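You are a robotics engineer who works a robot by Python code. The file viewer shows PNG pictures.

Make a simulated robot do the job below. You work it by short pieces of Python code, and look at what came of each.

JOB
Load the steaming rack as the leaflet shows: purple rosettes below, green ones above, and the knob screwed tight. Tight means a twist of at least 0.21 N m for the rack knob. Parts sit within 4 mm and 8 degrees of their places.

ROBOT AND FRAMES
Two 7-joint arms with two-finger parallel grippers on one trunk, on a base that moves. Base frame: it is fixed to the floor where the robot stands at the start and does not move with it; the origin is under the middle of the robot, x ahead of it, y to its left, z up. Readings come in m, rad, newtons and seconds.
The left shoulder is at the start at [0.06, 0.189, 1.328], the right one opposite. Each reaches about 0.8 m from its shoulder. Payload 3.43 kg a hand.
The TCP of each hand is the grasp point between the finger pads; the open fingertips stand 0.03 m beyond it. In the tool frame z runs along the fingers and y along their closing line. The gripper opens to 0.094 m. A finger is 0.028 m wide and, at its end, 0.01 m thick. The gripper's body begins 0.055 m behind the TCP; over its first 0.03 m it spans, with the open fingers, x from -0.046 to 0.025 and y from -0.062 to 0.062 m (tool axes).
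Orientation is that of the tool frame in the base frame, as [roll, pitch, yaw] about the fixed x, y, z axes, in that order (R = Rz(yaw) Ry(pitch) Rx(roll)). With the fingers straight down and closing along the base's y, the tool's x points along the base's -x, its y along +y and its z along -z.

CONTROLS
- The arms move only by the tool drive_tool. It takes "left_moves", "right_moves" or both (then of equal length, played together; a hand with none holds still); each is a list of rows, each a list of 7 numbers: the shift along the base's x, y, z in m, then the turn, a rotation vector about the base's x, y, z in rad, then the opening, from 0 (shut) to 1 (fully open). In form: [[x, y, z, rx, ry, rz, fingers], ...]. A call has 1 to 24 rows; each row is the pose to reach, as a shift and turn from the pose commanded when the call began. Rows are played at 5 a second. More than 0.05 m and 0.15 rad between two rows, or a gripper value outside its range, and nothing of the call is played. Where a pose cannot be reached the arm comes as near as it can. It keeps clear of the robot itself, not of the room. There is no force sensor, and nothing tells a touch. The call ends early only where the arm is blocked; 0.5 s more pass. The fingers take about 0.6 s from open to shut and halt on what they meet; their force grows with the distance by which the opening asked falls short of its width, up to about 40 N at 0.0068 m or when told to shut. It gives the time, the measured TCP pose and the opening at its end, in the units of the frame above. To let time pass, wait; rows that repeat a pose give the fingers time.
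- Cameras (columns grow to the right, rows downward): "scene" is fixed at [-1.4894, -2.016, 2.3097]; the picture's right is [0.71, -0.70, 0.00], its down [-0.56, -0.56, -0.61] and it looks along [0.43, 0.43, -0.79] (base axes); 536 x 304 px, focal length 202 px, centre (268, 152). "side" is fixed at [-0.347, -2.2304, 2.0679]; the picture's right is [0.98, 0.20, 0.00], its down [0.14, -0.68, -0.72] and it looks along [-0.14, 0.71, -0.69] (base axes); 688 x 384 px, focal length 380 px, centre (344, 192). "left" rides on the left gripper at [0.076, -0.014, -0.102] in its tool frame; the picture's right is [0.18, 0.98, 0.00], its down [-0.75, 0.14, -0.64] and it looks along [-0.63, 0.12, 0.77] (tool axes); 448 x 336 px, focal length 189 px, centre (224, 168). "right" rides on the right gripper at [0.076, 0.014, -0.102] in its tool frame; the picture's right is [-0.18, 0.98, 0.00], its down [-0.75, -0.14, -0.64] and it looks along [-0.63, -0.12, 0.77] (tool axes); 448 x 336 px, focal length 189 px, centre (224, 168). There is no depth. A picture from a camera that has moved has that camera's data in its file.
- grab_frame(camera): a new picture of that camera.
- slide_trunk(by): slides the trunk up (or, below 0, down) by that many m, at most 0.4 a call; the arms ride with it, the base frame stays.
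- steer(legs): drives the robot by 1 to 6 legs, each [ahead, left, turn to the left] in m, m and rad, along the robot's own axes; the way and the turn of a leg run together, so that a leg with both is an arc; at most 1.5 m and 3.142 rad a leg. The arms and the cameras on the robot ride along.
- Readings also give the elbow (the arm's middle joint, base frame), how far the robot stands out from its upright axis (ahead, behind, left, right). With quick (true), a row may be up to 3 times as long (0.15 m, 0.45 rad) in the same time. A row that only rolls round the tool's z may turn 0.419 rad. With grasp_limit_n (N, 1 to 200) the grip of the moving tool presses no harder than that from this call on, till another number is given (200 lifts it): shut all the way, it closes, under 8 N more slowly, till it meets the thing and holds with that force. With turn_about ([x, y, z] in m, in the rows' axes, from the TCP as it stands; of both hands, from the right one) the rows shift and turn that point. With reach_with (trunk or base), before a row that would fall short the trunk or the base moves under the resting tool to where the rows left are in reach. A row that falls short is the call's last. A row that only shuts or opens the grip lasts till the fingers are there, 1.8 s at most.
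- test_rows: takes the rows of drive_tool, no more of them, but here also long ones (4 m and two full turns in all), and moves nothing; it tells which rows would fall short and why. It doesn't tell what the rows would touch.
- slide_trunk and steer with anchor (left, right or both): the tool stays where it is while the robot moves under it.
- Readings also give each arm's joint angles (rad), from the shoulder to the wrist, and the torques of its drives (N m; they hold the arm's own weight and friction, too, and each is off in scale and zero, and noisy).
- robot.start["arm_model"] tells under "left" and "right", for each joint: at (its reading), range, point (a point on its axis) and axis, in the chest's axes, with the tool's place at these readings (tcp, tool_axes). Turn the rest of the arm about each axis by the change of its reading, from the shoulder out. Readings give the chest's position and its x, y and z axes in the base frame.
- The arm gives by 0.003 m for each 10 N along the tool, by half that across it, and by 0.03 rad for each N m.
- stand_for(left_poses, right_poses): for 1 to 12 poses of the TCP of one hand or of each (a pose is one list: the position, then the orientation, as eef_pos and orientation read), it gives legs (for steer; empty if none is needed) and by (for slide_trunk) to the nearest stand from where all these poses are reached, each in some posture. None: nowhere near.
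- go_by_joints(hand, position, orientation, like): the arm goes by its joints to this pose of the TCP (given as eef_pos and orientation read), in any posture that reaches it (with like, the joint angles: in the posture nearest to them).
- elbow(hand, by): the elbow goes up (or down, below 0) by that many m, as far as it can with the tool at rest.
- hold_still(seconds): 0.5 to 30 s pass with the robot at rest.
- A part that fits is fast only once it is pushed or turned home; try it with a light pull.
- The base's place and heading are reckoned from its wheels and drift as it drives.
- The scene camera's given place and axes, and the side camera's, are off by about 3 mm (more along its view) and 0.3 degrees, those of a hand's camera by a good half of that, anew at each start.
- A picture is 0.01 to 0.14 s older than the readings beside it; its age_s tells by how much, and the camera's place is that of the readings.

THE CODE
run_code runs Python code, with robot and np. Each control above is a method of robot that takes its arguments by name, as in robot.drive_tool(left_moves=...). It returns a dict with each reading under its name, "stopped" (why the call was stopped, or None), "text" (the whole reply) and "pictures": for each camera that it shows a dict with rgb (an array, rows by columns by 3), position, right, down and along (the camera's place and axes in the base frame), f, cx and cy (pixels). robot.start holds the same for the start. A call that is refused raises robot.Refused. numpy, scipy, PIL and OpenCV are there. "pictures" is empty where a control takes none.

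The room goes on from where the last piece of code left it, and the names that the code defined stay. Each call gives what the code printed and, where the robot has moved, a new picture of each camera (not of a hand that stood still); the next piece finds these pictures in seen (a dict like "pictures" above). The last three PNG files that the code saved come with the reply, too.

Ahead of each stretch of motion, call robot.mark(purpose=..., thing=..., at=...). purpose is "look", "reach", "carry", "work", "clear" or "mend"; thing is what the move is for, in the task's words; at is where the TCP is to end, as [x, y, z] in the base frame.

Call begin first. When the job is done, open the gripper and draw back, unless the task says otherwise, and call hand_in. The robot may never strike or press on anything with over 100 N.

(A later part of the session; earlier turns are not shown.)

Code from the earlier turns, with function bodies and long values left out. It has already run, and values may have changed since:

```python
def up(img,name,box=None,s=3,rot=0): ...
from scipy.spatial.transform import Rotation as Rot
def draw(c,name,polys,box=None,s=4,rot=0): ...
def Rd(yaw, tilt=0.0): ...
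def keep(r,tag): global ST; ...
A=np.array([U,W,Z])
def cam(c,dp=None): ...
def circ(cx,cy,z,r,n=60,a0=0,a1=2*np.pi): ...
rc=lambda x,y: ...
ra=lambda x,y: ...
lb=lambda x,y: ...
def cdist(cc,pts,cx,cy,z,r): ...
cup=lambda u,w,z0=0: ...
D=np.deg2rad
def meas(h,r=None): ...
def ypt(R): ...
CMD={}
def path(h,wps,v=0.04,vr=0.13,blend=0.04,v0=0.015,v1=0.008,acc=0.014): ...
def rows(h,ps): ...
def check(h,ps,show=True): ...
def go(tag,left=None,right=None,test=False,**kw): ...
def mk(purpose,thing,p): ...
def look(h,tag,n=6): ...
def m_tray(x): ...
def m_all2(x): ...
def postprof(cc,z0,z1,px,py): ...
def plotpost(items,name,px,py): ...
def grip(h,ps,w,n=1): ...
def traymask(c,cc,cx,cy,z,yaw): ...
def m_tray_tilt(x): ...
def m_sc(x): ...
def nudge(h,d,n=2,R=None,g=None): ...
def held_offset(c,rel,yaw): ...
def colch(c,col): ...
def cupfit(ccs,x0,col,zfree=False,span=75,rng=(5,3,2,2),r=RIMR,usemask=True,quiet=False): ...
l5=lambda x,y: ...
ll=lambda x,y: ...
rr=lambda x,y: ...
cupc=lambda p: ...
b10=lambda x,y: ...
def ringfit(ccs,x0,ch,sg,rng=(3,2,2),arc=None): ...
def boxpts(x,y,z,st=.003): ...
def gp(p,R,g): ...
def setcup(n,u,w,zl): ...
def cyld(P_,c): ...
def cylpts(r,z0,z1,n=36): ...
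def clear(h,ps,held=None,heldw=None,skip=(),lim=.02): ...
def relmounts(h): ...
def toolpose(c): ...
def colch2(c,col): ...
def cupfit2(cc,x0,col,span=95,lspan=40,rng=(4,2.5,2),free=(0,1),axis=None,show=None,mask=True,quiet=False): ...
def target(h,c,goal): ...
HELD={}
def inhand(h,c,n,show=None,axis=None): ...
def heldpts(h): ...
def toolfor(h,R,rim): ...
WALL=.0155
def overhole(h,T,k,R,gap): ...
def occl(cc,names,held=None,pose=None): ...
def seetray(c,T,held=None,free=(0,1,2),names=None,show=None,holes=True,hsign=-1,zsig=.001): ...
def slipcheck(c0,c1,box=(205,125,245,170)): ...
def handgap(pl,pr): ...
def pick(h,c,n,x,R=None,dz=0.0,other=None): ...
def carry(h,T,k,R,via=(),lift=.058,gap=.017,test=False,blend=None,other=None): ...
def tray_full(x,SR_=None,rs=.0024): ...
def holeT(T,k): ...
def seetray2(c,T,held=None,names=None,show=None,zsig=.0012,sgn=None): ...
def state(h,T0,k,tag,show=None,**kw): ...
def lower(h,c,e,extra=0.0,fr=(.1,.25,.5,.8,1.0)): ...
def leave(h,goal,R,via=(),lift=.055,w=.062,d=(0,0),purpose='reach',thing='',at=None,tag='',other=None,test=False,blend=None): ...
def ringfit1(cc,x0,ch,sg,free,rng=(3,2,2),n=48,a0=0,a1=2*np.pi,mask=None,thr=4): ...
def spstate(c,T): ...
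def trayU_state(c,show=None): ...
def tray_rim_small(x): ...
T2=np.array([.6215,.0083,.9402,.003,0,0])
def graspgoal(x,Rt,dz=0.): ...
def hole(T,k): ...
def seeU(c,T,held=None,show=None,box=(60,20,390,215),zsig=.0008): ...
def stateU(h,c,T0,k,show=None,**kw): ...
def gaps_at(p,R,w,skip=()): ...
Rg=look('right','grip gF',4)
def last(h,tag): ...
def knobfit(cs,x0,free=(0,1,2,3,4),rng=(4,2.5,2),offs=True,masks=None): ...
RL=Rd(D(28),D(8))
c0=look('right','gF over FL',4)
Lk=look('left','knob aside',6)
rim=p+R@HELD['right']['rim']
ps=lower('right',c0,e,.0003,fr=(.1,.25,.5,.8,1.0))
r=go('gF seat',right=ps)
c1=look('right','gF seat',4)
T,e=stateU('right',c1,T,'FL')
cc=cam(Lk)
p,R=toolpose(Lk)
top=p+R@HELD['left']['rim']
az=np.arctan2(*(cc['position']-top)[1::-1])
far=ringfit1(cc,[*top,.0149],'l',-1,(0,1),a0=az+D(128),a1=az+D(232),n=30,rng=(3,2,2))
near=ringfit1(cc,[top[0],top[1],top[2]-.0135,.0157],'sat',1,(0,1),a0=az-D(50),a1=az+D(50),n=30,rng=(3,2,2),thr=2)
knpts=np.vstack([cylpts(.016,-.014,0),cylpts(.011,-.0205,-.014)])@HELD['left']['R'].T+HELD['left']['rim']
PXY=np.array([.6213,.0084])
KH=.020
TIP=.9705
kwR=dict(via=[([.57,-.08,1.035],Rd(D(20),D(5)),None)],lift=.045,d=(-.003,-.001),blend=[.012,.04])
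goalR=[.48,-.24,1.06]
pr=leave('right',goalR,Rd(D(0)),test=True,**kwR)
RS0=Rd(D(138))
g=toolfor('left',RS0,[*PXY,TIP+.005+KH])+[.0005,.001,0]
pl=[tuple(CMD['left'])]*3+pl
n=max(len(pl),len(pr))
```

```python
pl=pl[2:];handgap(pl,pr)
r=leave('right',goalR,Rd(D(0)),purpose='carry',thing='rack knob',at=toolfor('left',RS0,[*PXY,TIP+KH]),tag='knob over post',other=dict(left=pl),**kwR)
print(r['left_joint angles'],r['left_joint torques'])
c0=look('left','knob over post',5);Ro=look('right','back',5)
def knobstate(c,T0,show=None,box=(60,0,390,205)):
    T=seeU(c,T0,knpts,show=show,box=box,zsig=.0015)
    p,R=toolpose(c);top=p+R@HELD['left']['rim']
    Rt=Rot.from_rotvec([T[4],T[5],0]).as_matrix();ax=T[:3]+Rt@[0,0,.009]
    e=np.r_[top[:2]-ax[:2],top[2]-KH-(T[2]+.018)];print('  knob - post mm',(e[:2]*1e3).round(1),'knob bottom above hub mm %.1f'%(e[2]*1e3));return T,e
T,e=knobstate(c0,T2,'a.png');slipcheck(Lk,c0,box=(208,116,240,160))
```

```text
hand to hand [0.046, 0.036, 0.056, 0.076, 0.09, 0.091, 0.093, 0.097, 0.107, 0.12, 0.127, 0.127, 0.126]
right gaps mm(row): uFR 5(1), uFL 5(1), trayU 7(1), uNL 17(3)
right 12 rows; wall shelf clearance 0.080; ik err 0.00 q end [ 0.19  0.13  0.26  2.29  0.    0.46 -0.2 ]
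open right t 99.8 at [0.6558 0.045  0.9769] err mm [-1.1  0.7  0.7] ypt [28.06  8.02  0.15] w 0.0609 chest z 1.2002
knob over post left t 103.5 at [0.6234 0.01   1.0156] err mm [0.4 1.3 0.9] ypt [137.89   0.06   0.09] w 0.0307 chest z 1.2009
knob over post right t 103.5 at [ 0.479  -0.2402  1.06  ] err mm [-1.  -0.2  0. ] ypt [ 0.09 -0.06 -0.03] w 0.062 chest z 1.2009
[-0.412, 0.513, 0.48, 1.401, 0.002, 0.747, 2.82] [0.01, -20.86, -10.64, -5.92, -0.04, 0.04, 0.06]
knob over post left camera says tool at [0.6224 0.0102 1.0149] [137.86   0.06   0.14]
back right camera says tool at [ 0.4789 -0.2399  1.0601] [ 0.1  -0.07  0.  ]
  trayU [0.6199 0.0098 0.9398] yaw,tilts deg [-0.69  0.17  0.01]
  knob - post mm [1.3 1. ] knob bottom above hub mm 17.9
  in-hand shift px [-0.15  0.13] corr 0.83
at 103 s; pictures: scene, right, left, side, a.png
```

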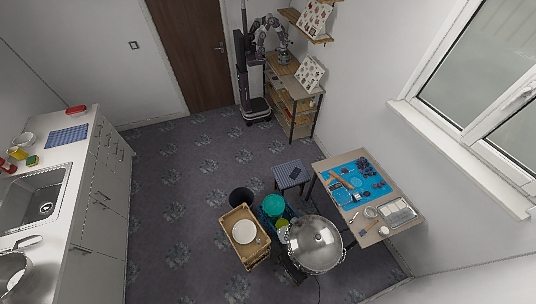

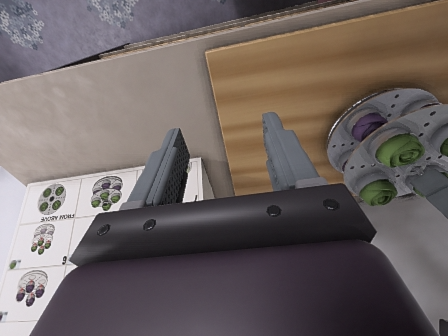

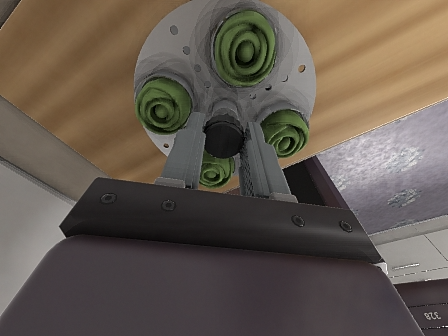

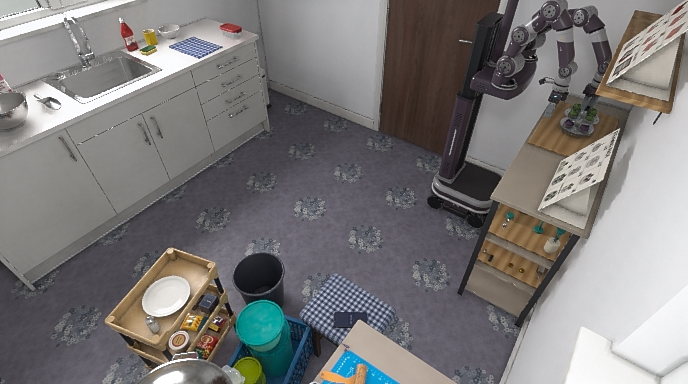

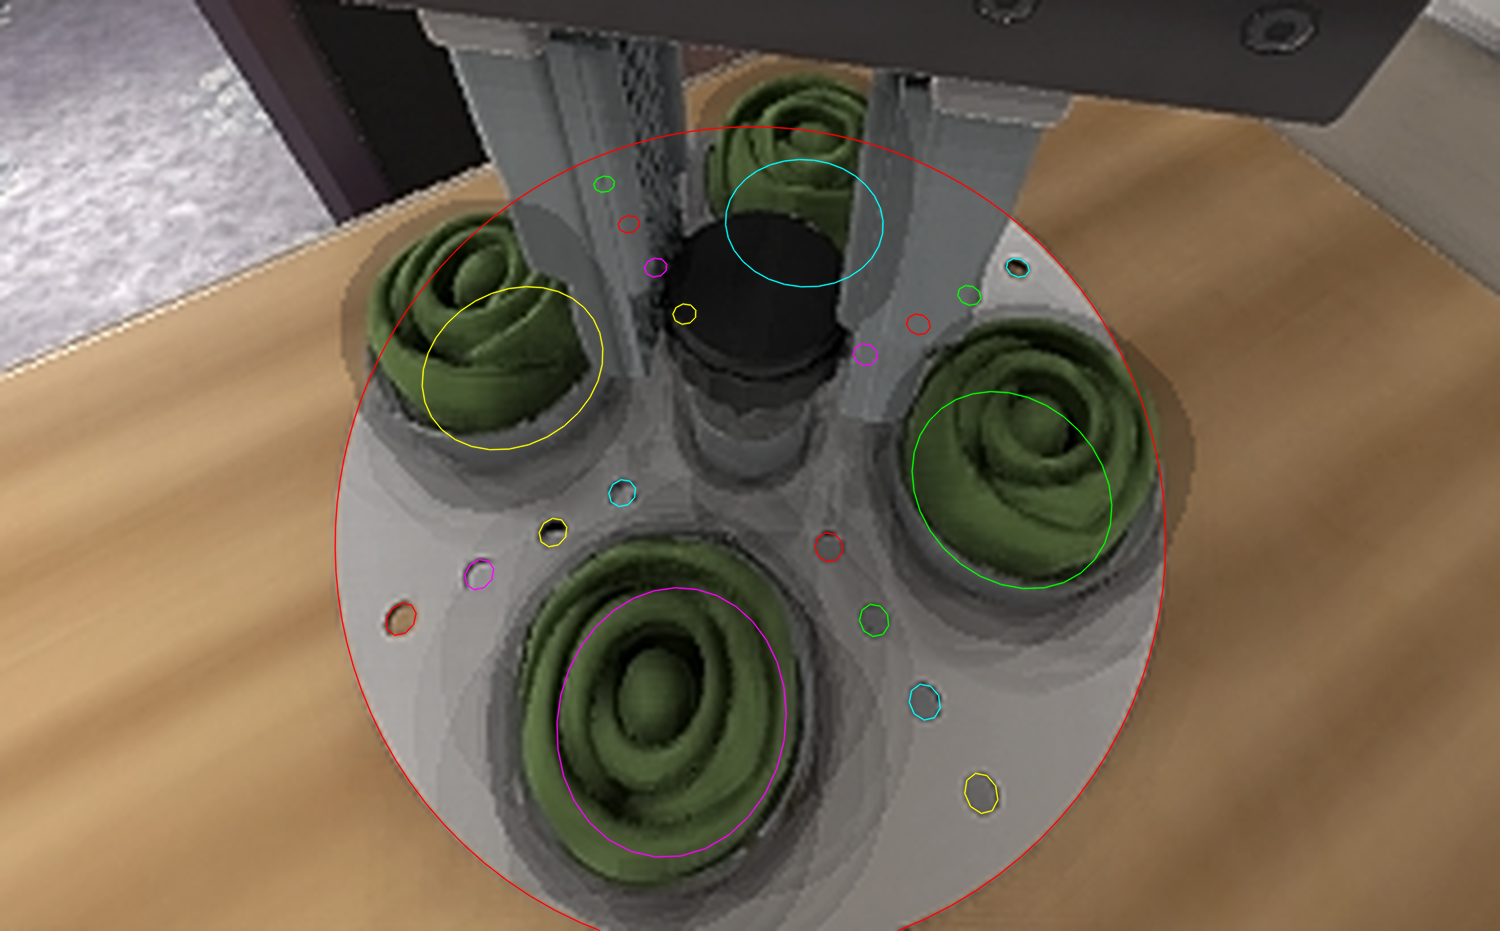

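```python
ps=lower('left',c0,np.r_[e[:2],e[2]-.0095],fr=(.15,.5,.8,1.0))
r=go('knob on tip',left=ps);print(r['left_joint torques'])
c1=look('left','knob on tip',5);T,e=knobstate(c1,T);slipcheck(c0,c1,box=(208,116,240,160))
up(np.clip(255*(c1['rgb']/255.)**.6*1.1,0,255),'a.png',box=(185,90,265,170),s=12,rot=180)
```

```text
knob on tip left t 104.4 at [0.6212 0.0075 1.0064] err mm [-0.1 -1.1  0. ] ypt [137.89   0.17   0.09] w 0.0307 chest z 1.2009
[0.41, -21.61, -10.68, -5.87, 0.06, 0.02, 0.02]
knob on tip left camera says tool at [0.621  0.0088 1.0069] [137.84   0.12   0.09]
  trayU [0.6202 0.0086 0.9398] yaw,tilts deg [-0.68  0.21  0.  ]
  knob - post mm [-0.4  0.8] knob bottom above hub mm 9.9
  in-hand shift px [-0.05 -0.01] corr 0.91
at 104 s; pictures: scene, left, side, a.png
```

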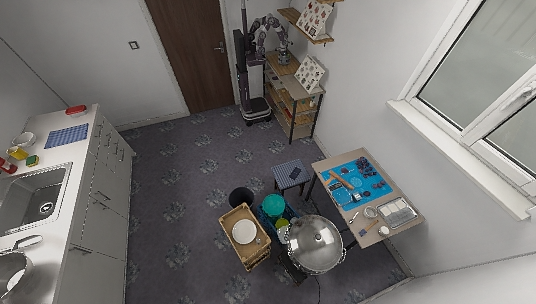

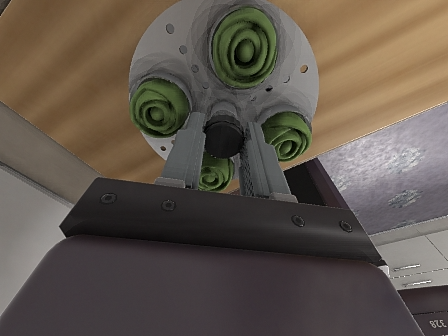

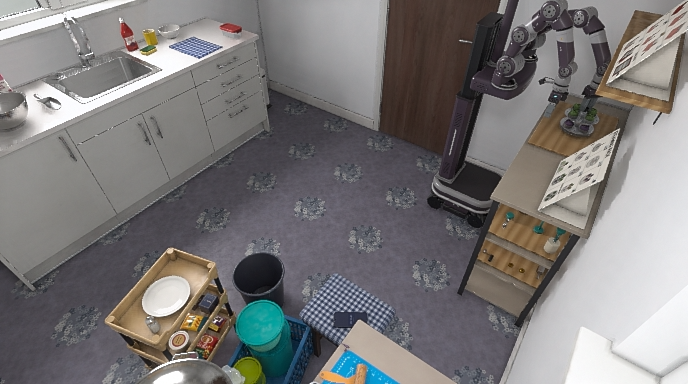

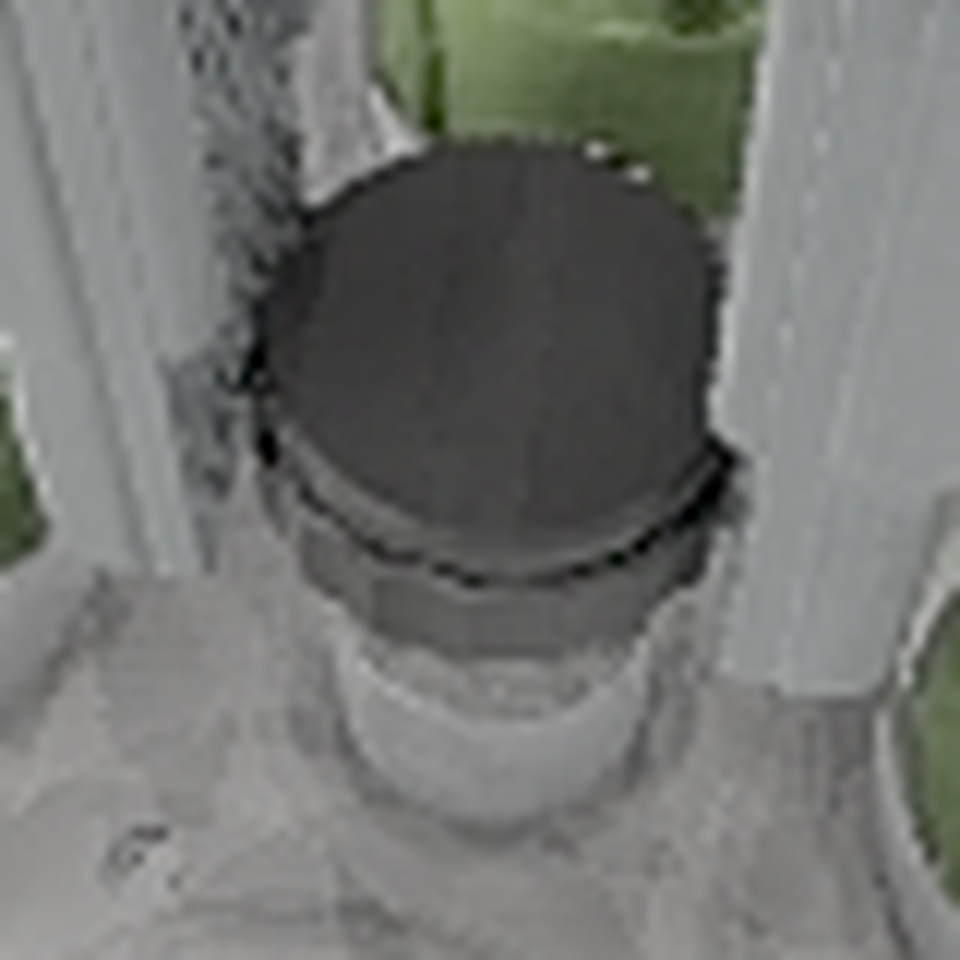

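```python
r=go('knob down',left=nudge('left',[.0002,-.0003,-.003],2));print(r['left_joint torques'])
c2=look('left','knob down',5);T,e=knobstate(c2,T);slipcheck(c1,c2,box=(208,116,240,160))
```

```text
knob down left t 105.1 at [0.6202 0.0081 1.0051] err mm [-1.3 -0.3  1.7] ypt [137.89   0.17   0.09] w 0.0307 chest z 1.2009
[-0.12, -21.34, -10.82, -5.94, -0.05, -0.01, 0.05]
knob down left camera says tool at [0.6207 0.0088 1.0043] [137.88   0.08   0.06]
  trayU [0.6198 0.0092 0.941 ] yaw,tilts deg [-0.73  0.08 -0.14]
  knob - post mm [-0.2  0.2] knob bottom above hub mm 6.1
  in-hand shift px [-0.33  0.07] corr 0.93
at 105 s; pictures: scene, left, side
```

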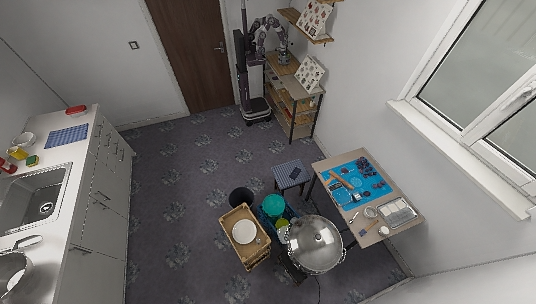

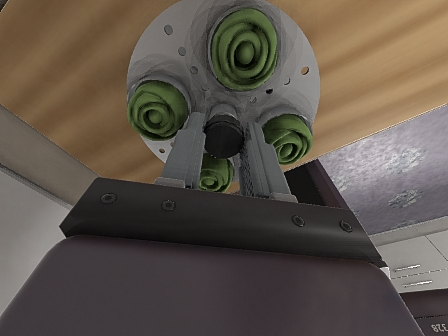

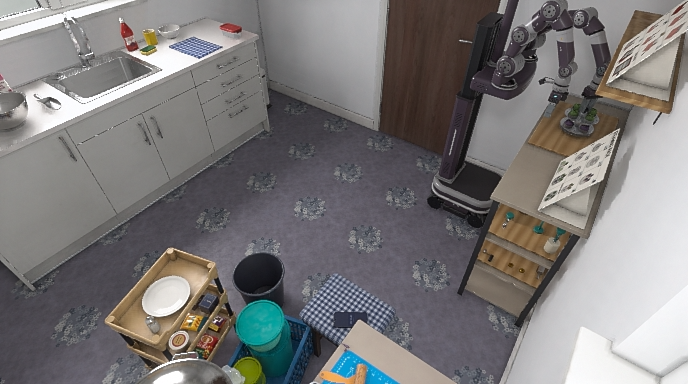

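```python
r=go('knob down2',left=nudge('left',[0,0,-.003],2));print(r['left_joint torques'])
c3=look('left','knob down2',5);T,e=knobstate(c3,T);slipcheck(c2,c3,box=(208,116,240,160))
up(np.clip(255*(c3['rgb']/255.)**.6*1.1,0,255),'a.png',box=(185,90,265,170),s=12,rot=180)
```

```text
knob down2 left t 105.8 at [0.621  0.0083 1.0021] err mm [-0.6 -0.   1.7] ypt [137.89   0.23   0.03] w 0.0307 chest z 1.2009
[-0.29, -21.03, -10.89, -6.27, 0.1, -0.38, 0.0]
knob down2 left camera says tool at [0.6213 0.0092 1.0015] [137.91   0.19   0.01]
  trayU [0.6207 0.0094 0.9403] yaw,tilts deg [-0.73  0.08 -0.07]
  knob - post mm [-0.7  0.5] knob bottom above hub mm 3.9
  in-hand shift px [-0.05  0.01] corr 0.96
at 106 s; pictures: scene, side, a.png
```

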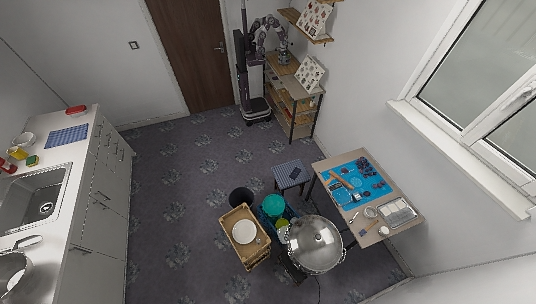

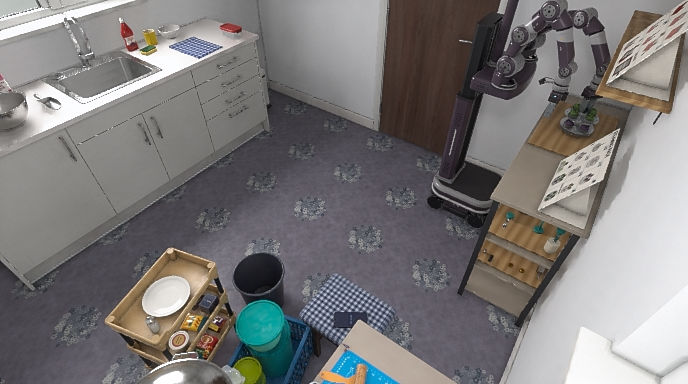

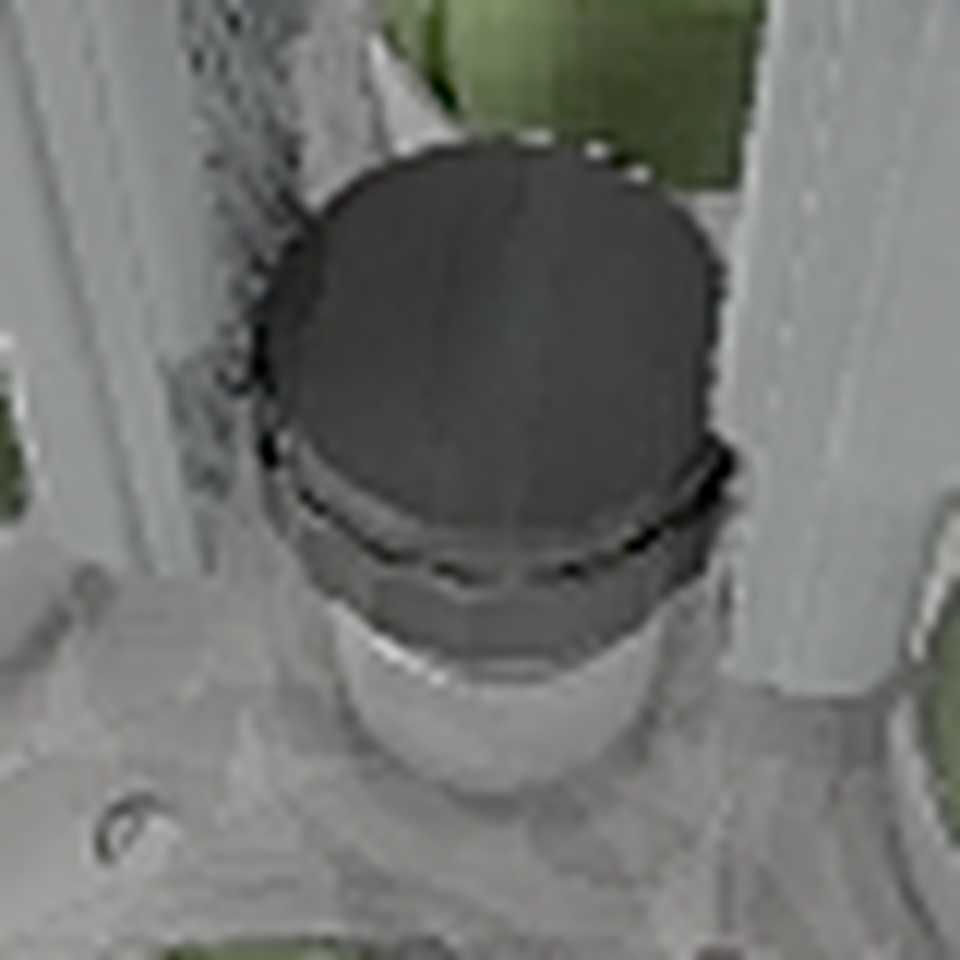

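```python
r=go('knob down3',left=nudge('left',[.0002,0,-.003],2));print(r['left_joint torques'])
c4=look('left','knob down3',5);T,e=knobstate(c4,T);slipcheck(c3,c4,box=(208,116,240,160))
```

```text
knob down3 left t 106.3 at [0.621  0.0083 1.0021] err mm [-0.8 -0.   4.7] ypt [137.89   0.11   0.03] w 0.0307 chest z 1.2004
[-0.44, -15.81, -8.88, -4.93, 0.17, -0.33, 0.0]
knob down3 left camera says tool at [0.6212 0.0092 1.0015] [137.9    0.1   -0.01]
  trayU [0.6208 0.0093 0.9403] yaw,tilts deg [-0.73  0.07 -0.07]
  knob - post mm [-0.7  0.5] knob bottom above hub mm 3.9
  in-hand shift px [-0.    0.01] corr 0.99
at 106 s; pictures: scene, side
```

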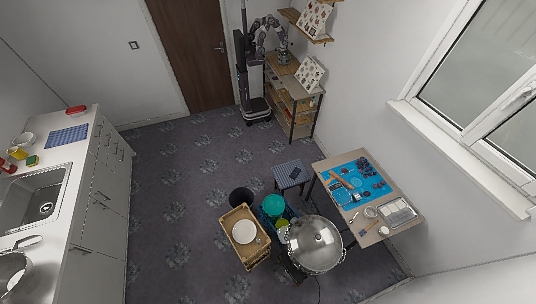

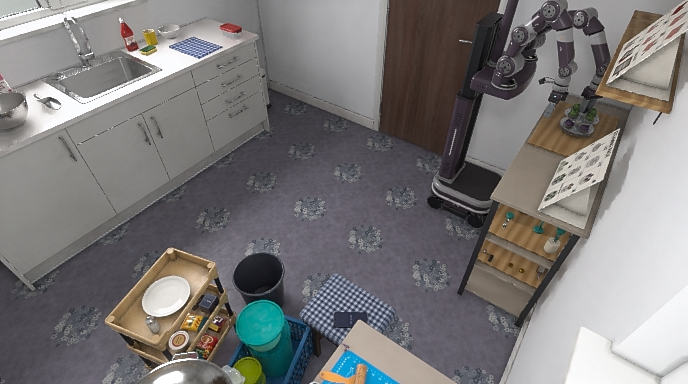

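```python
def yawof(h): return ypt(CMD[h][1])[0]
YAW=138.0
def turn(deg,dz=0.,step=22.,g=None,dxy=(0,0)):
    """rows that roll the left tool by deg (negative: clockwise from above), with eased ends"""
    p,R,g0=CMD['left'];n=1
    while True:
        st=np.minimum(step,np.minimum(10+8*np.arange(n),8+8*np.arange(n)[::-1]))
        if st.sum()>=abs(deg): break
        n+=1
    f=np.cumsum(st)/st.sum()
    return [(p+np.array([dxy[0],dxy[1],dz])*k,Rot.from_euler('z',D(deg)*k).as_matrix()@R,g0 if g is None else g) for k in f]
def turnrows(ps):
    """like rows(), but with the turn unwrapped past half a circle"""
    p0,R0,_=CMD['left'];out=[];a=0;Rp=R0
    for p,R,g in ps:
        a+=Rot.from_matrix(R@Rp.T).as_rotvec()[2];Rp=R
        out.append([*map(float,A.T@(p-p0)),0.,0.,float(a),g])
    return out
def spin(tag,ps,**kw):
    global YAW
    rw=turnrows(ps);r=robot.drive_tool(left_moves=rw,**kw);keep(r,tag)
    if r['stopped']: print('STOPPED',r['stopped'],r['text'])
    YAW+=np.rad2deg(rw[-1][5]);CMD['left']=list(ps[-1]);p,R=meas('left')
    print(tag,'t',r['time'],'at',p,'err mm',((p-CMD['left'][0])*1e3).round(1),'yaw cmd %.1f'%YAW,'ypt',ypt(R).round(2),'w',r['left_gripper_width'],'j7',r['left_joint angles'][6],'tau',r['left_joint torques'])
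    return r
mk('work','rack knob',CMD['left'][0])
r=spin('turn1',turn(-120,dz=.0003),grasp_limit_n=16)
c5=look('left','turn1',5);T,e=knobstate(c5,T,'a.png');slipcheck(c4,c5,box=(208,116,240,160))
up(np.clip(255*(c5['rgb']/255.)**.6*1.1,0,255),'b.png',box=(185,90,265,170),s=12,rot=180)
```

```text
turn1 t 108.3 at [0.6212 0.0081 1.0016] err mm [-0.6 -0.2  3.9] yaw cmd 18.0 ypt [17.96  0.11  0.09] w 0.0312 j7 0.738 tau [-0.68, -15.89, -8.86, -5.11, 0.03, -0.1, 0.01]
turn1 left camera says tool at [0.6209 0.0083 1.0004] [18.05  0.11  0.07]
  trayU [0.6214 0.0084 0.9397] yaw,tilts deg [-0.71  0.    0.35]
  knob - post mm [0.6 0.6] knob bottom above hub mm 3.6
  in-hand shift px [ 0.13 -0.49] corr 0.31
at 108 s; pictures: scene, left, side, a.png, b.png
```

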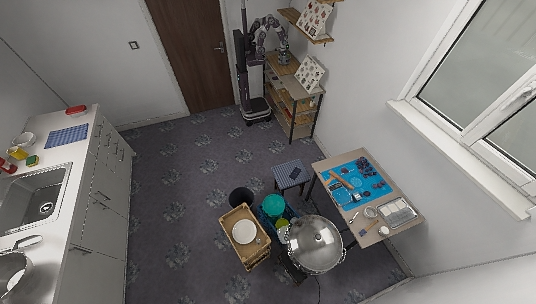

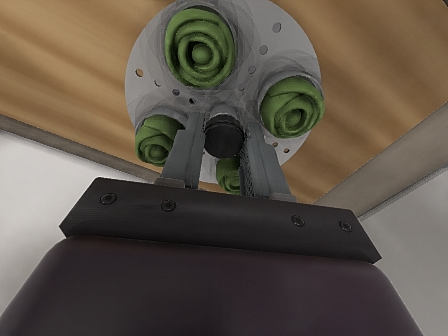

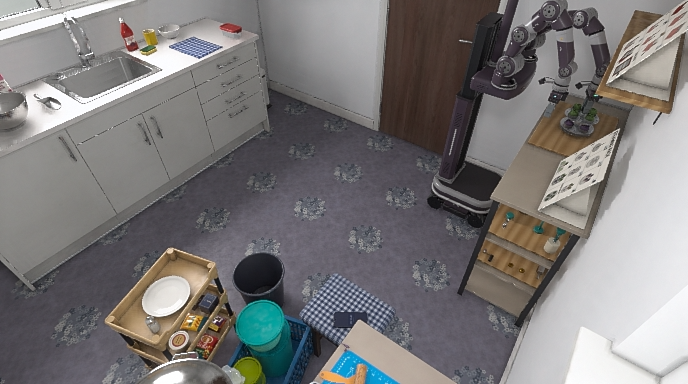

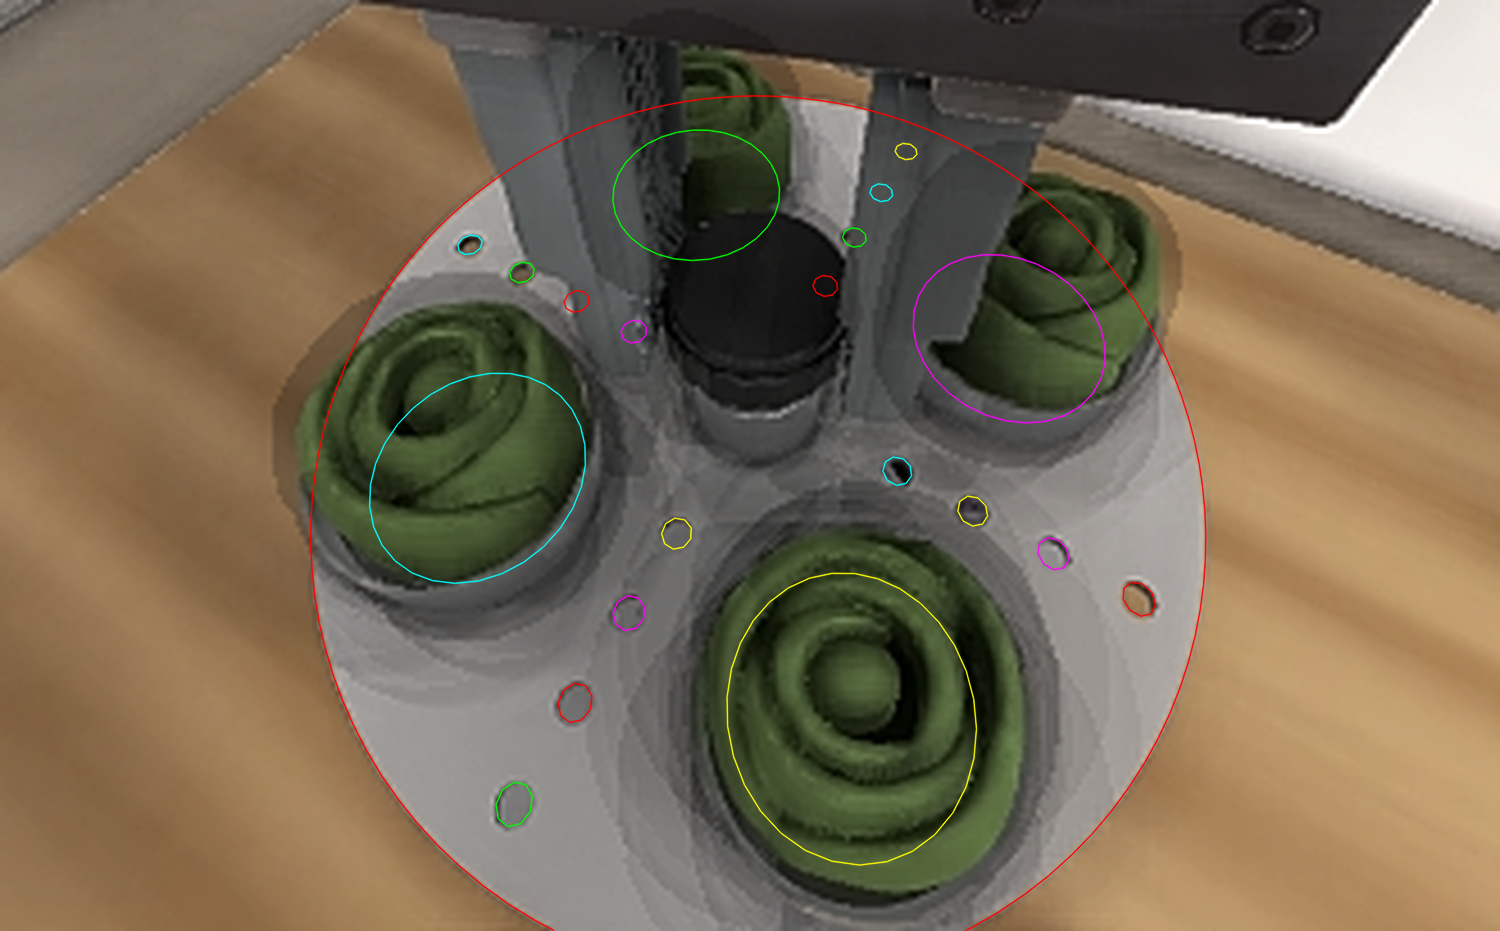

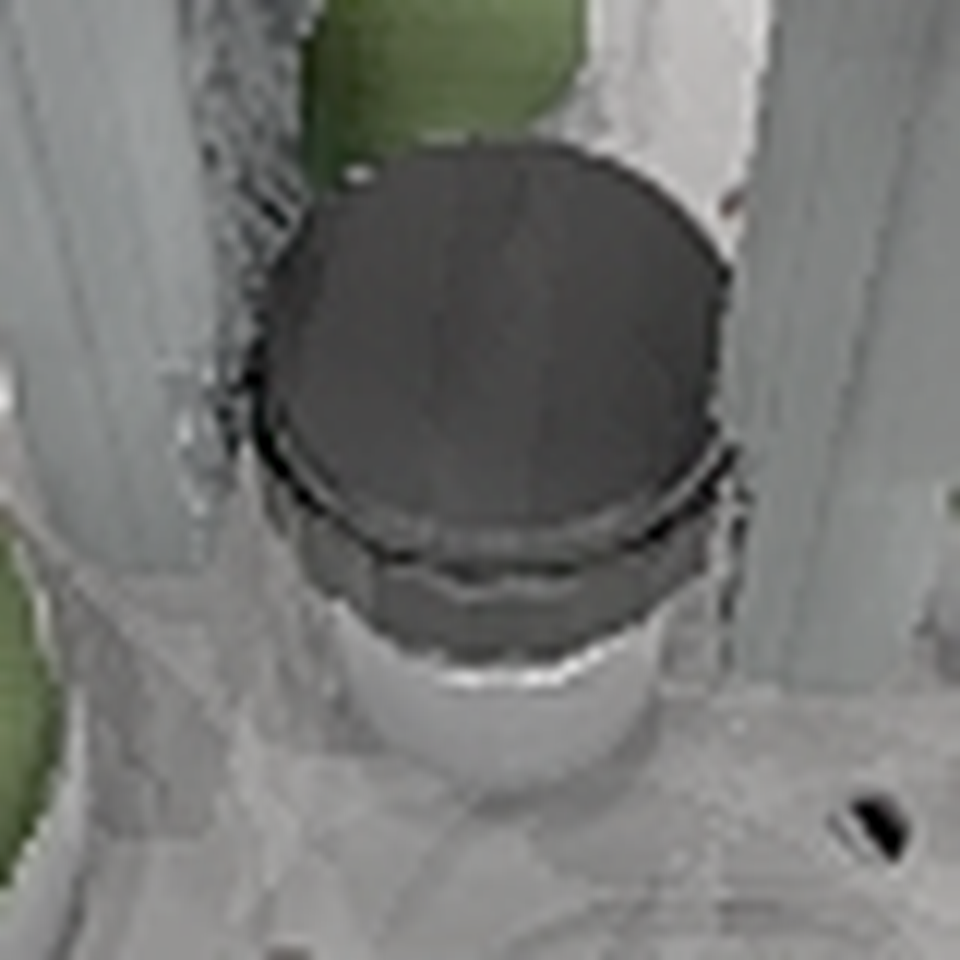

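```python
r=spin('turn2',turn(-205,dz=0.))
c6=look('left','turn2',5);T,e=knobstate(c6,T)
up(np.clip(255*(c6['rgb']/255.)**.6*1.1,0,255),'b.png',box=(185,90,265,170),s=12,rot=180)
```

```text
turn2 t 110.8 at [0.6211 0.0094 1.0004] err mm [-0.6  1.1  2.7] yaw cmd -187.0 ypt [173.13   0.34   0.09] w 0.0312 j7 -2.845 tau [-0.22, -17.47, -10.06, -6.52, -0.24, -0.68, -0.03]
turn2 left camera says tool at [0.6207 0.0096 0.9999] [173.1    0.37   0.03]
  trayU [0.6199 0.0094 0.9398] yaw,tilts deg [-0.72  0.09  0.29]
  knob - post mm [-0.7  0. ] knob bottom above hub mm 2.9
at 111 s; pictures: scene, left, side, b.png
```

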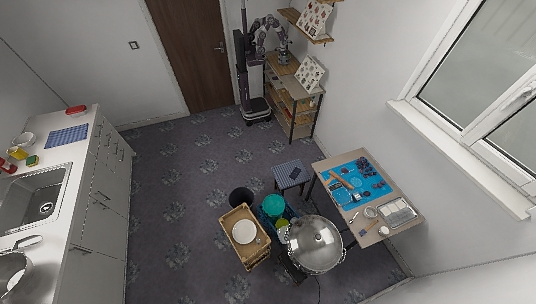

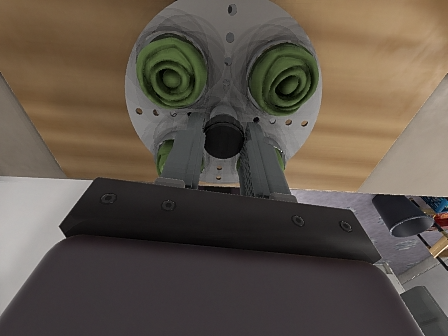

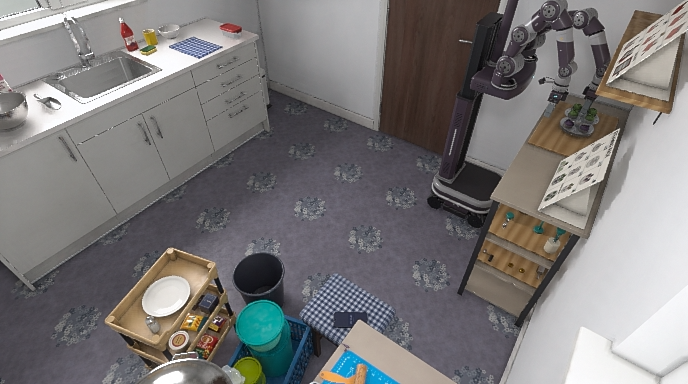

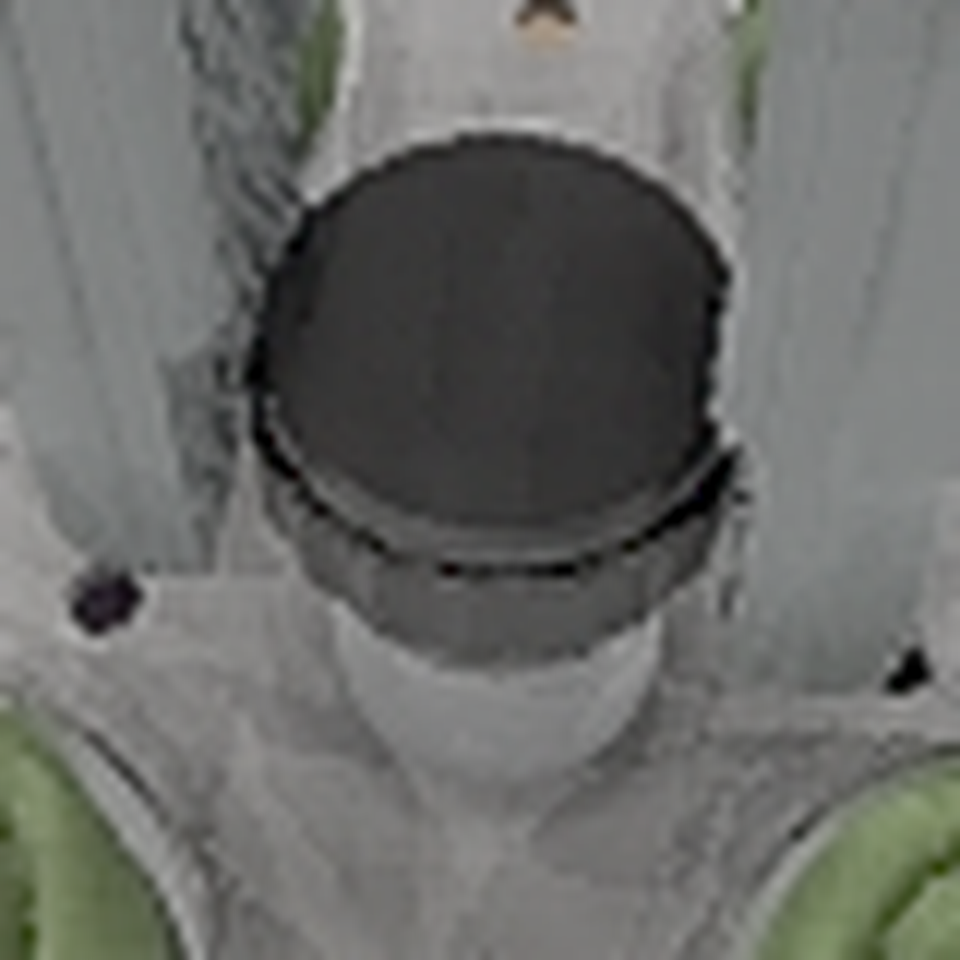

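```python
def rewind(deg,zend,limit):
    p,R,g=CMD['left'];go_=.0375/.094
    pz=np.array([p[0],p[1],zend])
    first=[(pz,R,go_)];sv=CMD['left']
    r=spin('open',[(pz,R,0.),(pz,R,go_)] if abs(zend-p[2])>.0012 else first)
    assert r['left_gripper_width']>.035
    ps=turn(deg,step=23.5);n=len(ps)
    ps=[(q+[0,0,.004*np.sin(np.pi*(i+1)/n)**.6 if i<n-1 else 0],R_,g_) for i,(q,R_,g_) in enumerate(ps)]
    return spin('rewind',ps+[(ps[-1][0],ps[-1][1],0.)],grasp_limit_n=limit)
for y in (0,20,45): print(gaps_at(np.array([*PXY,.9995]),Rd(D(y)),.0375,('hub1','post','spacer')))
r=rewind(325,.9995,12)
c7=look('left','regrip1',5);T,e=knobstate(c7,T)
up(np.clip(255*(c7['rgb']/255.)**.6*1.1,0,255),'b.png',box=(185,90,265,170),s=12,rot=180)
```

```text
uNR 4
uNL 1
uNL 4
open t 111.4 at [0.6209 0.0079 0.9996] err mm [-0.9 -0.4  0.1] yaw cmd -187.0 ypt [173.02   0.11  -0.09] w 0.0371 j7 -2.843 tau [-0.02, -20.71, -10.42, -6.0, 0.01, 0.12, 0.03]
rewind t 115.9 at [0.6209 0.0083 1.0001] err mm [-0.9  0.   0.6] yaw cmd 138.0 ypt [138.01   0.11   0.15] w 0.0309 j7 2.826 tau [0.98, -20.79, -10.8, -6.32, -0.4, 0.0, 0.05]
regrip1 left camera says tool at [0.621  0.0088 1.0003] [138.03   0.14   0.12]
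  trayU [0.62   0.0092 0.9398] yaw,tilts deg [-0.72  0.13 -0.08]
  knob - post mm [-0.2  0.2] knob bottom above hub mm 3.3
at 116 s; pictures: scene, left, side, b.png
```

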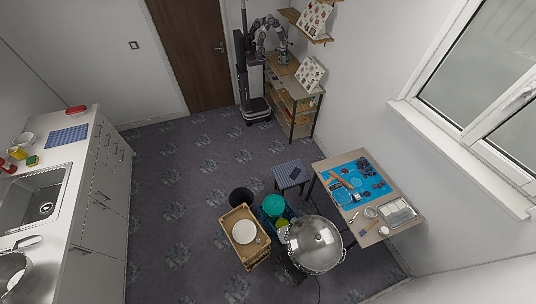

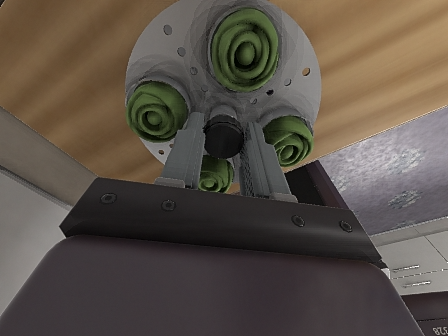

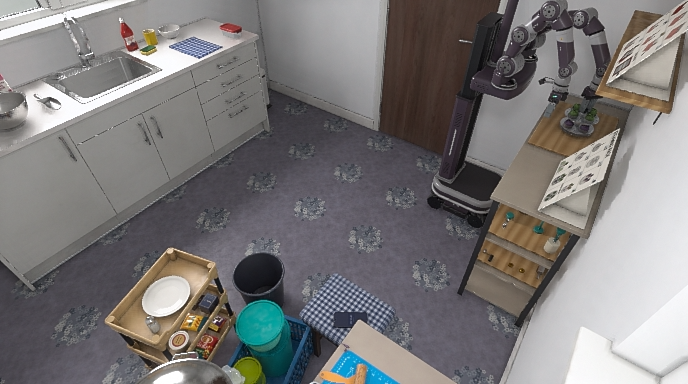

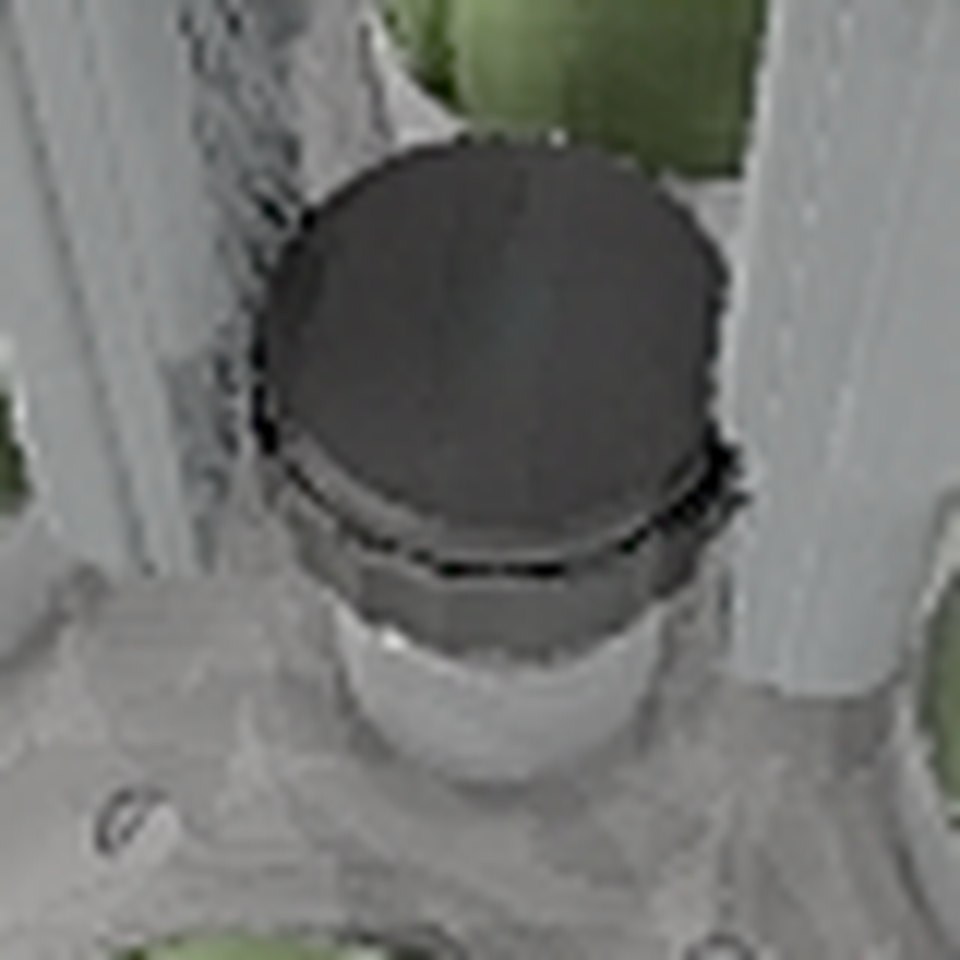

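```python
def trayfree(c,T0):
    """upper tray with its height left free, and the tool's height above it"""
    T=seeU(c,T0,knpts,zsig=.02);print('  tool above tray mm %.2f'%((toolpose(c)[0][2]-T[2])*1e3));return T
for c in (c4,c6,c7): trayfree(c,T)
r=spin('turn3',turn(-165,dz=-.002))
c8=look('left','turn3',5);T=trayfree(c8,T)
if abs(r['left_joint torques'][6])<.12 and abs(T[3])<D(4):
    r=spin('turn4',turn(-160,dz=-.0007))
    c9=look('left','turn4',5);T=trayfree(c9,T)
    up(np.clip(255*(c9['rgb']/255.)**.6*1.1,0,255),'b.png',box=(185,90,265,170),s=12,rot=180)
```

```text
trayU [0.6208 0.0093 0.9403] yaw,tilts deg [-0.73  0.07 -0.07]
  tool above tray mm 61.11
  trayU [0.6199 0.0094 0.9398] yaw,tilts deg [-0.72  0.09  0.29]
  tool above tray mm 60.10
  trayU [0.62   0.0092 0.9398] yaw,tilts deg [-0.72  0.11 -0.1 ]
  tool above tray mm 60.55
turn3 t 118.3 at [0.6214 0.0085 1.0008] err mm [-0.4  0.1  3.3] yaw cmd -27.0 ypt [-26.9   -0.11   0.32] w 0.0309 j7 -0.042 tau [-0.55, -17.68, -9.59, -5.52, 0.05, -0.14, 0.02]
turn3 left camera says tool at [0.6209 0.0084 1.    ] [-26.91  -0.07   0.29]
  trayU [0.6217 0.008  0.94  ] yaw,tilts deg [-0.65  0.18  0.14]
  tool above tray mm 59.99
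turn4 t 120.4 at [0.6197 0.0079 0.9988] err mm [-2.  -0.4  2. ] yaw cmd -187.0 ypt [172.79   0.29  -0.03] w 0.0306 j7 -2.85 tau [1.66, -18.78, -10.79, -7.3, -0.39, -0.69, -0.03]
turn4 left camera says tool at [0.6198 0.0092 0.9982] [172.84   0.29  -0.  ]
  trayU [0.6193 0.009  0.9393] yaw,tilts deg [-0.87  0.17 -0.08]
  tool above tray mm 58.86
at 120 s; pictures: scene, left, side, b.png
```

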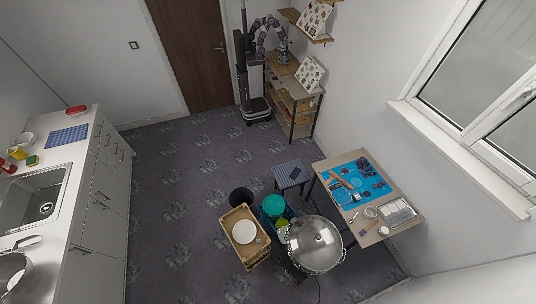

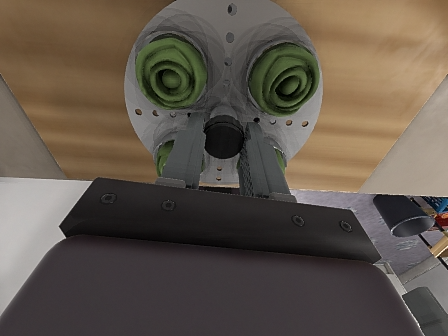

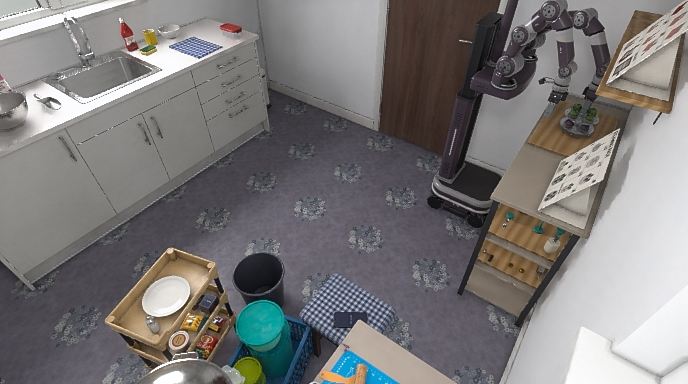

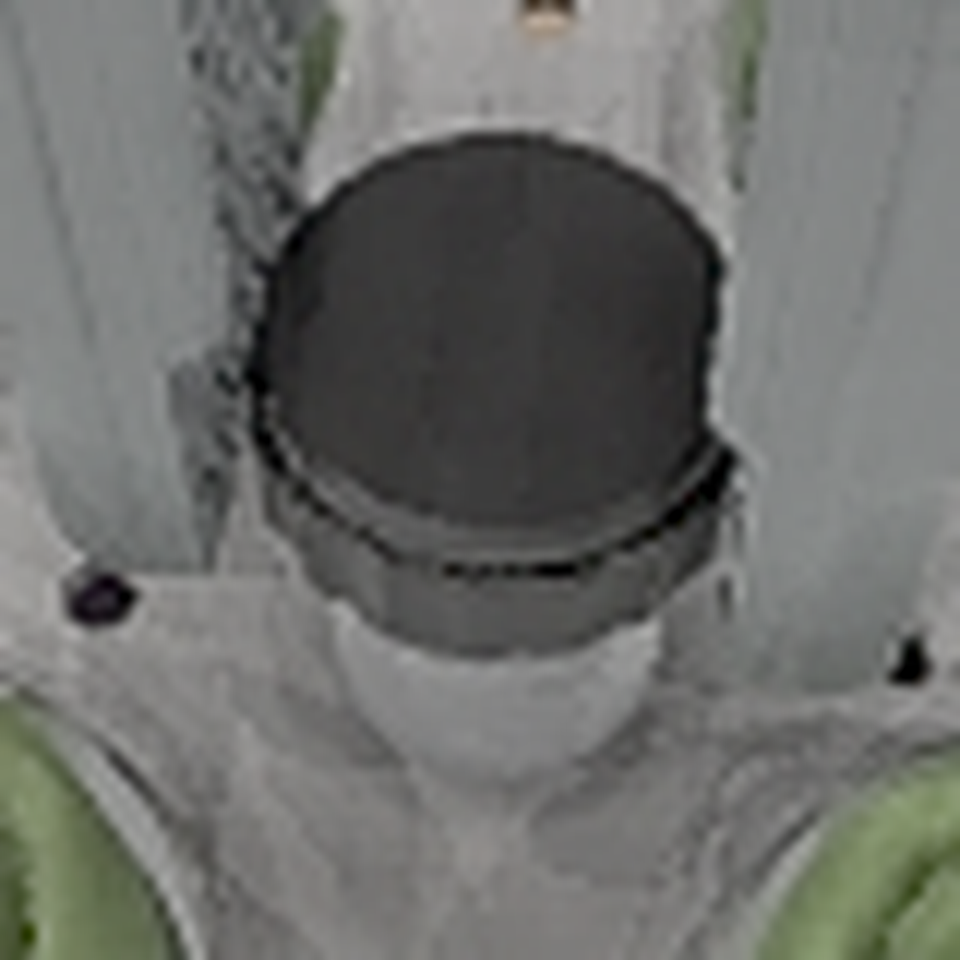

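```python
r=rewind(325,.9985,12)
c=look('left','regrip2',4);T=trayfree(c,T)
for i,(deg,dz) in enumerate(((-110,-.002),(-110,-.0004),(-105,-.0004))):
    r=spin('turn5_%d'%i,turn(deg,dz=dz))
    c=look('left','turn5_%d'%i,4);T=trayfree(c,T)
    if abs(r['left_joint torques'][6])>.1 or abs(T[3]+D(.7))>D(1.5): break
up(np.clip(255*(c['rgb']/255.)**.6*1.1,0,255),'b.png',box=(185,90,265,170),s=12,rot=180)
```

```text
open t 121.2 at [0.6215 0.0083 0.9998] err mm [-0.2  0.   1.3] yaw cmd -187.0 ypt [172.67  -0.06   0.09] w 0.0375 j7 -2.85 tau [-0.03, -20.66, -10.39, -5.87, -0.04, 0.06, 0.07]
rewind t 125.5 at [0.6221 0.0081 0.9985] err mm [ 0.3 -0.2  0. ] yaw cmd 138.0 ypt [138.24  -0.06   0.03] w 0.0304 j7 2.833 tau [-0.08, -21.82, -10.84, -5.63, 0.02, 0.17, 0.05]
regrip2 left camera says tool at [0.6215 0.0084 0.9979] [138.27  -0.01  -0.01]
  trayU [0.6203 0.0091 0.9396] yaw,tilts deg [-0.62  0.31 -0.04]
  tool above tray mm 58.27
turn5_0 t 127.3 at [0.6205 0.0076 0.9986] err mm [-1.2 -0.7  2.1] yaw cmd 28.0 ypt [27.66 -0.11  0.21] w 0.0303 j7 0.902 tau [1.16, -18.58, -10.53, -7.18, -0.4, -0.66, -0.01]
turn5_0 left camera says tool at [0.6208 0.0076 0.9983] [27.67 -0.1   0.18]
  trayU [0.622  0.0082 0.9404] yaw,tilts deg [-0.61  0.14  0.08]
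  tool above tray mm 57.90
turn5_1 t 129.0 at [0.6222 0.0084 0.9983] err mm [0.4 0.1 2.2] yaw cmd -82.0 ypt [-82.3   -0.    -0.32] w 0.0303 j7 -1.021 tau [-0.06, -19.86, -11.22, -7.19, 0.04, -0.55, -0.06]
turn5_1 left camera says tool at [0.6213 0.0083 0.9972] [-82.27  -0.04  -0.29]
  trayU [0.6213 0.007  0.9397] yaw,tilts deg [-0.77  0.1   0.18]
  tool above tray mm 57.48
turn5_2 t 130.7 at [0.6226 0.0089 0.9976] err mm [0.8 0.6 1.9] yaw cmd -187.0 ypt [172.73   0.29   0.09] w 0.0307 j7 -2.855 tau [-0.11, -19.46, -10.21, -5.62, 0.16, -0.06, 0.02]
turn5_2 left camera says tool at [0.6218 0.0091 0.9966] [172.82   0.24   0.15]
  trayU [0.6206 0.0089 0.9397] yaw,tilts deg [-0.7   0.1   0.14]
  tool above tray mm 56.86
at 131 s; pictures: scene, side, b.png
```

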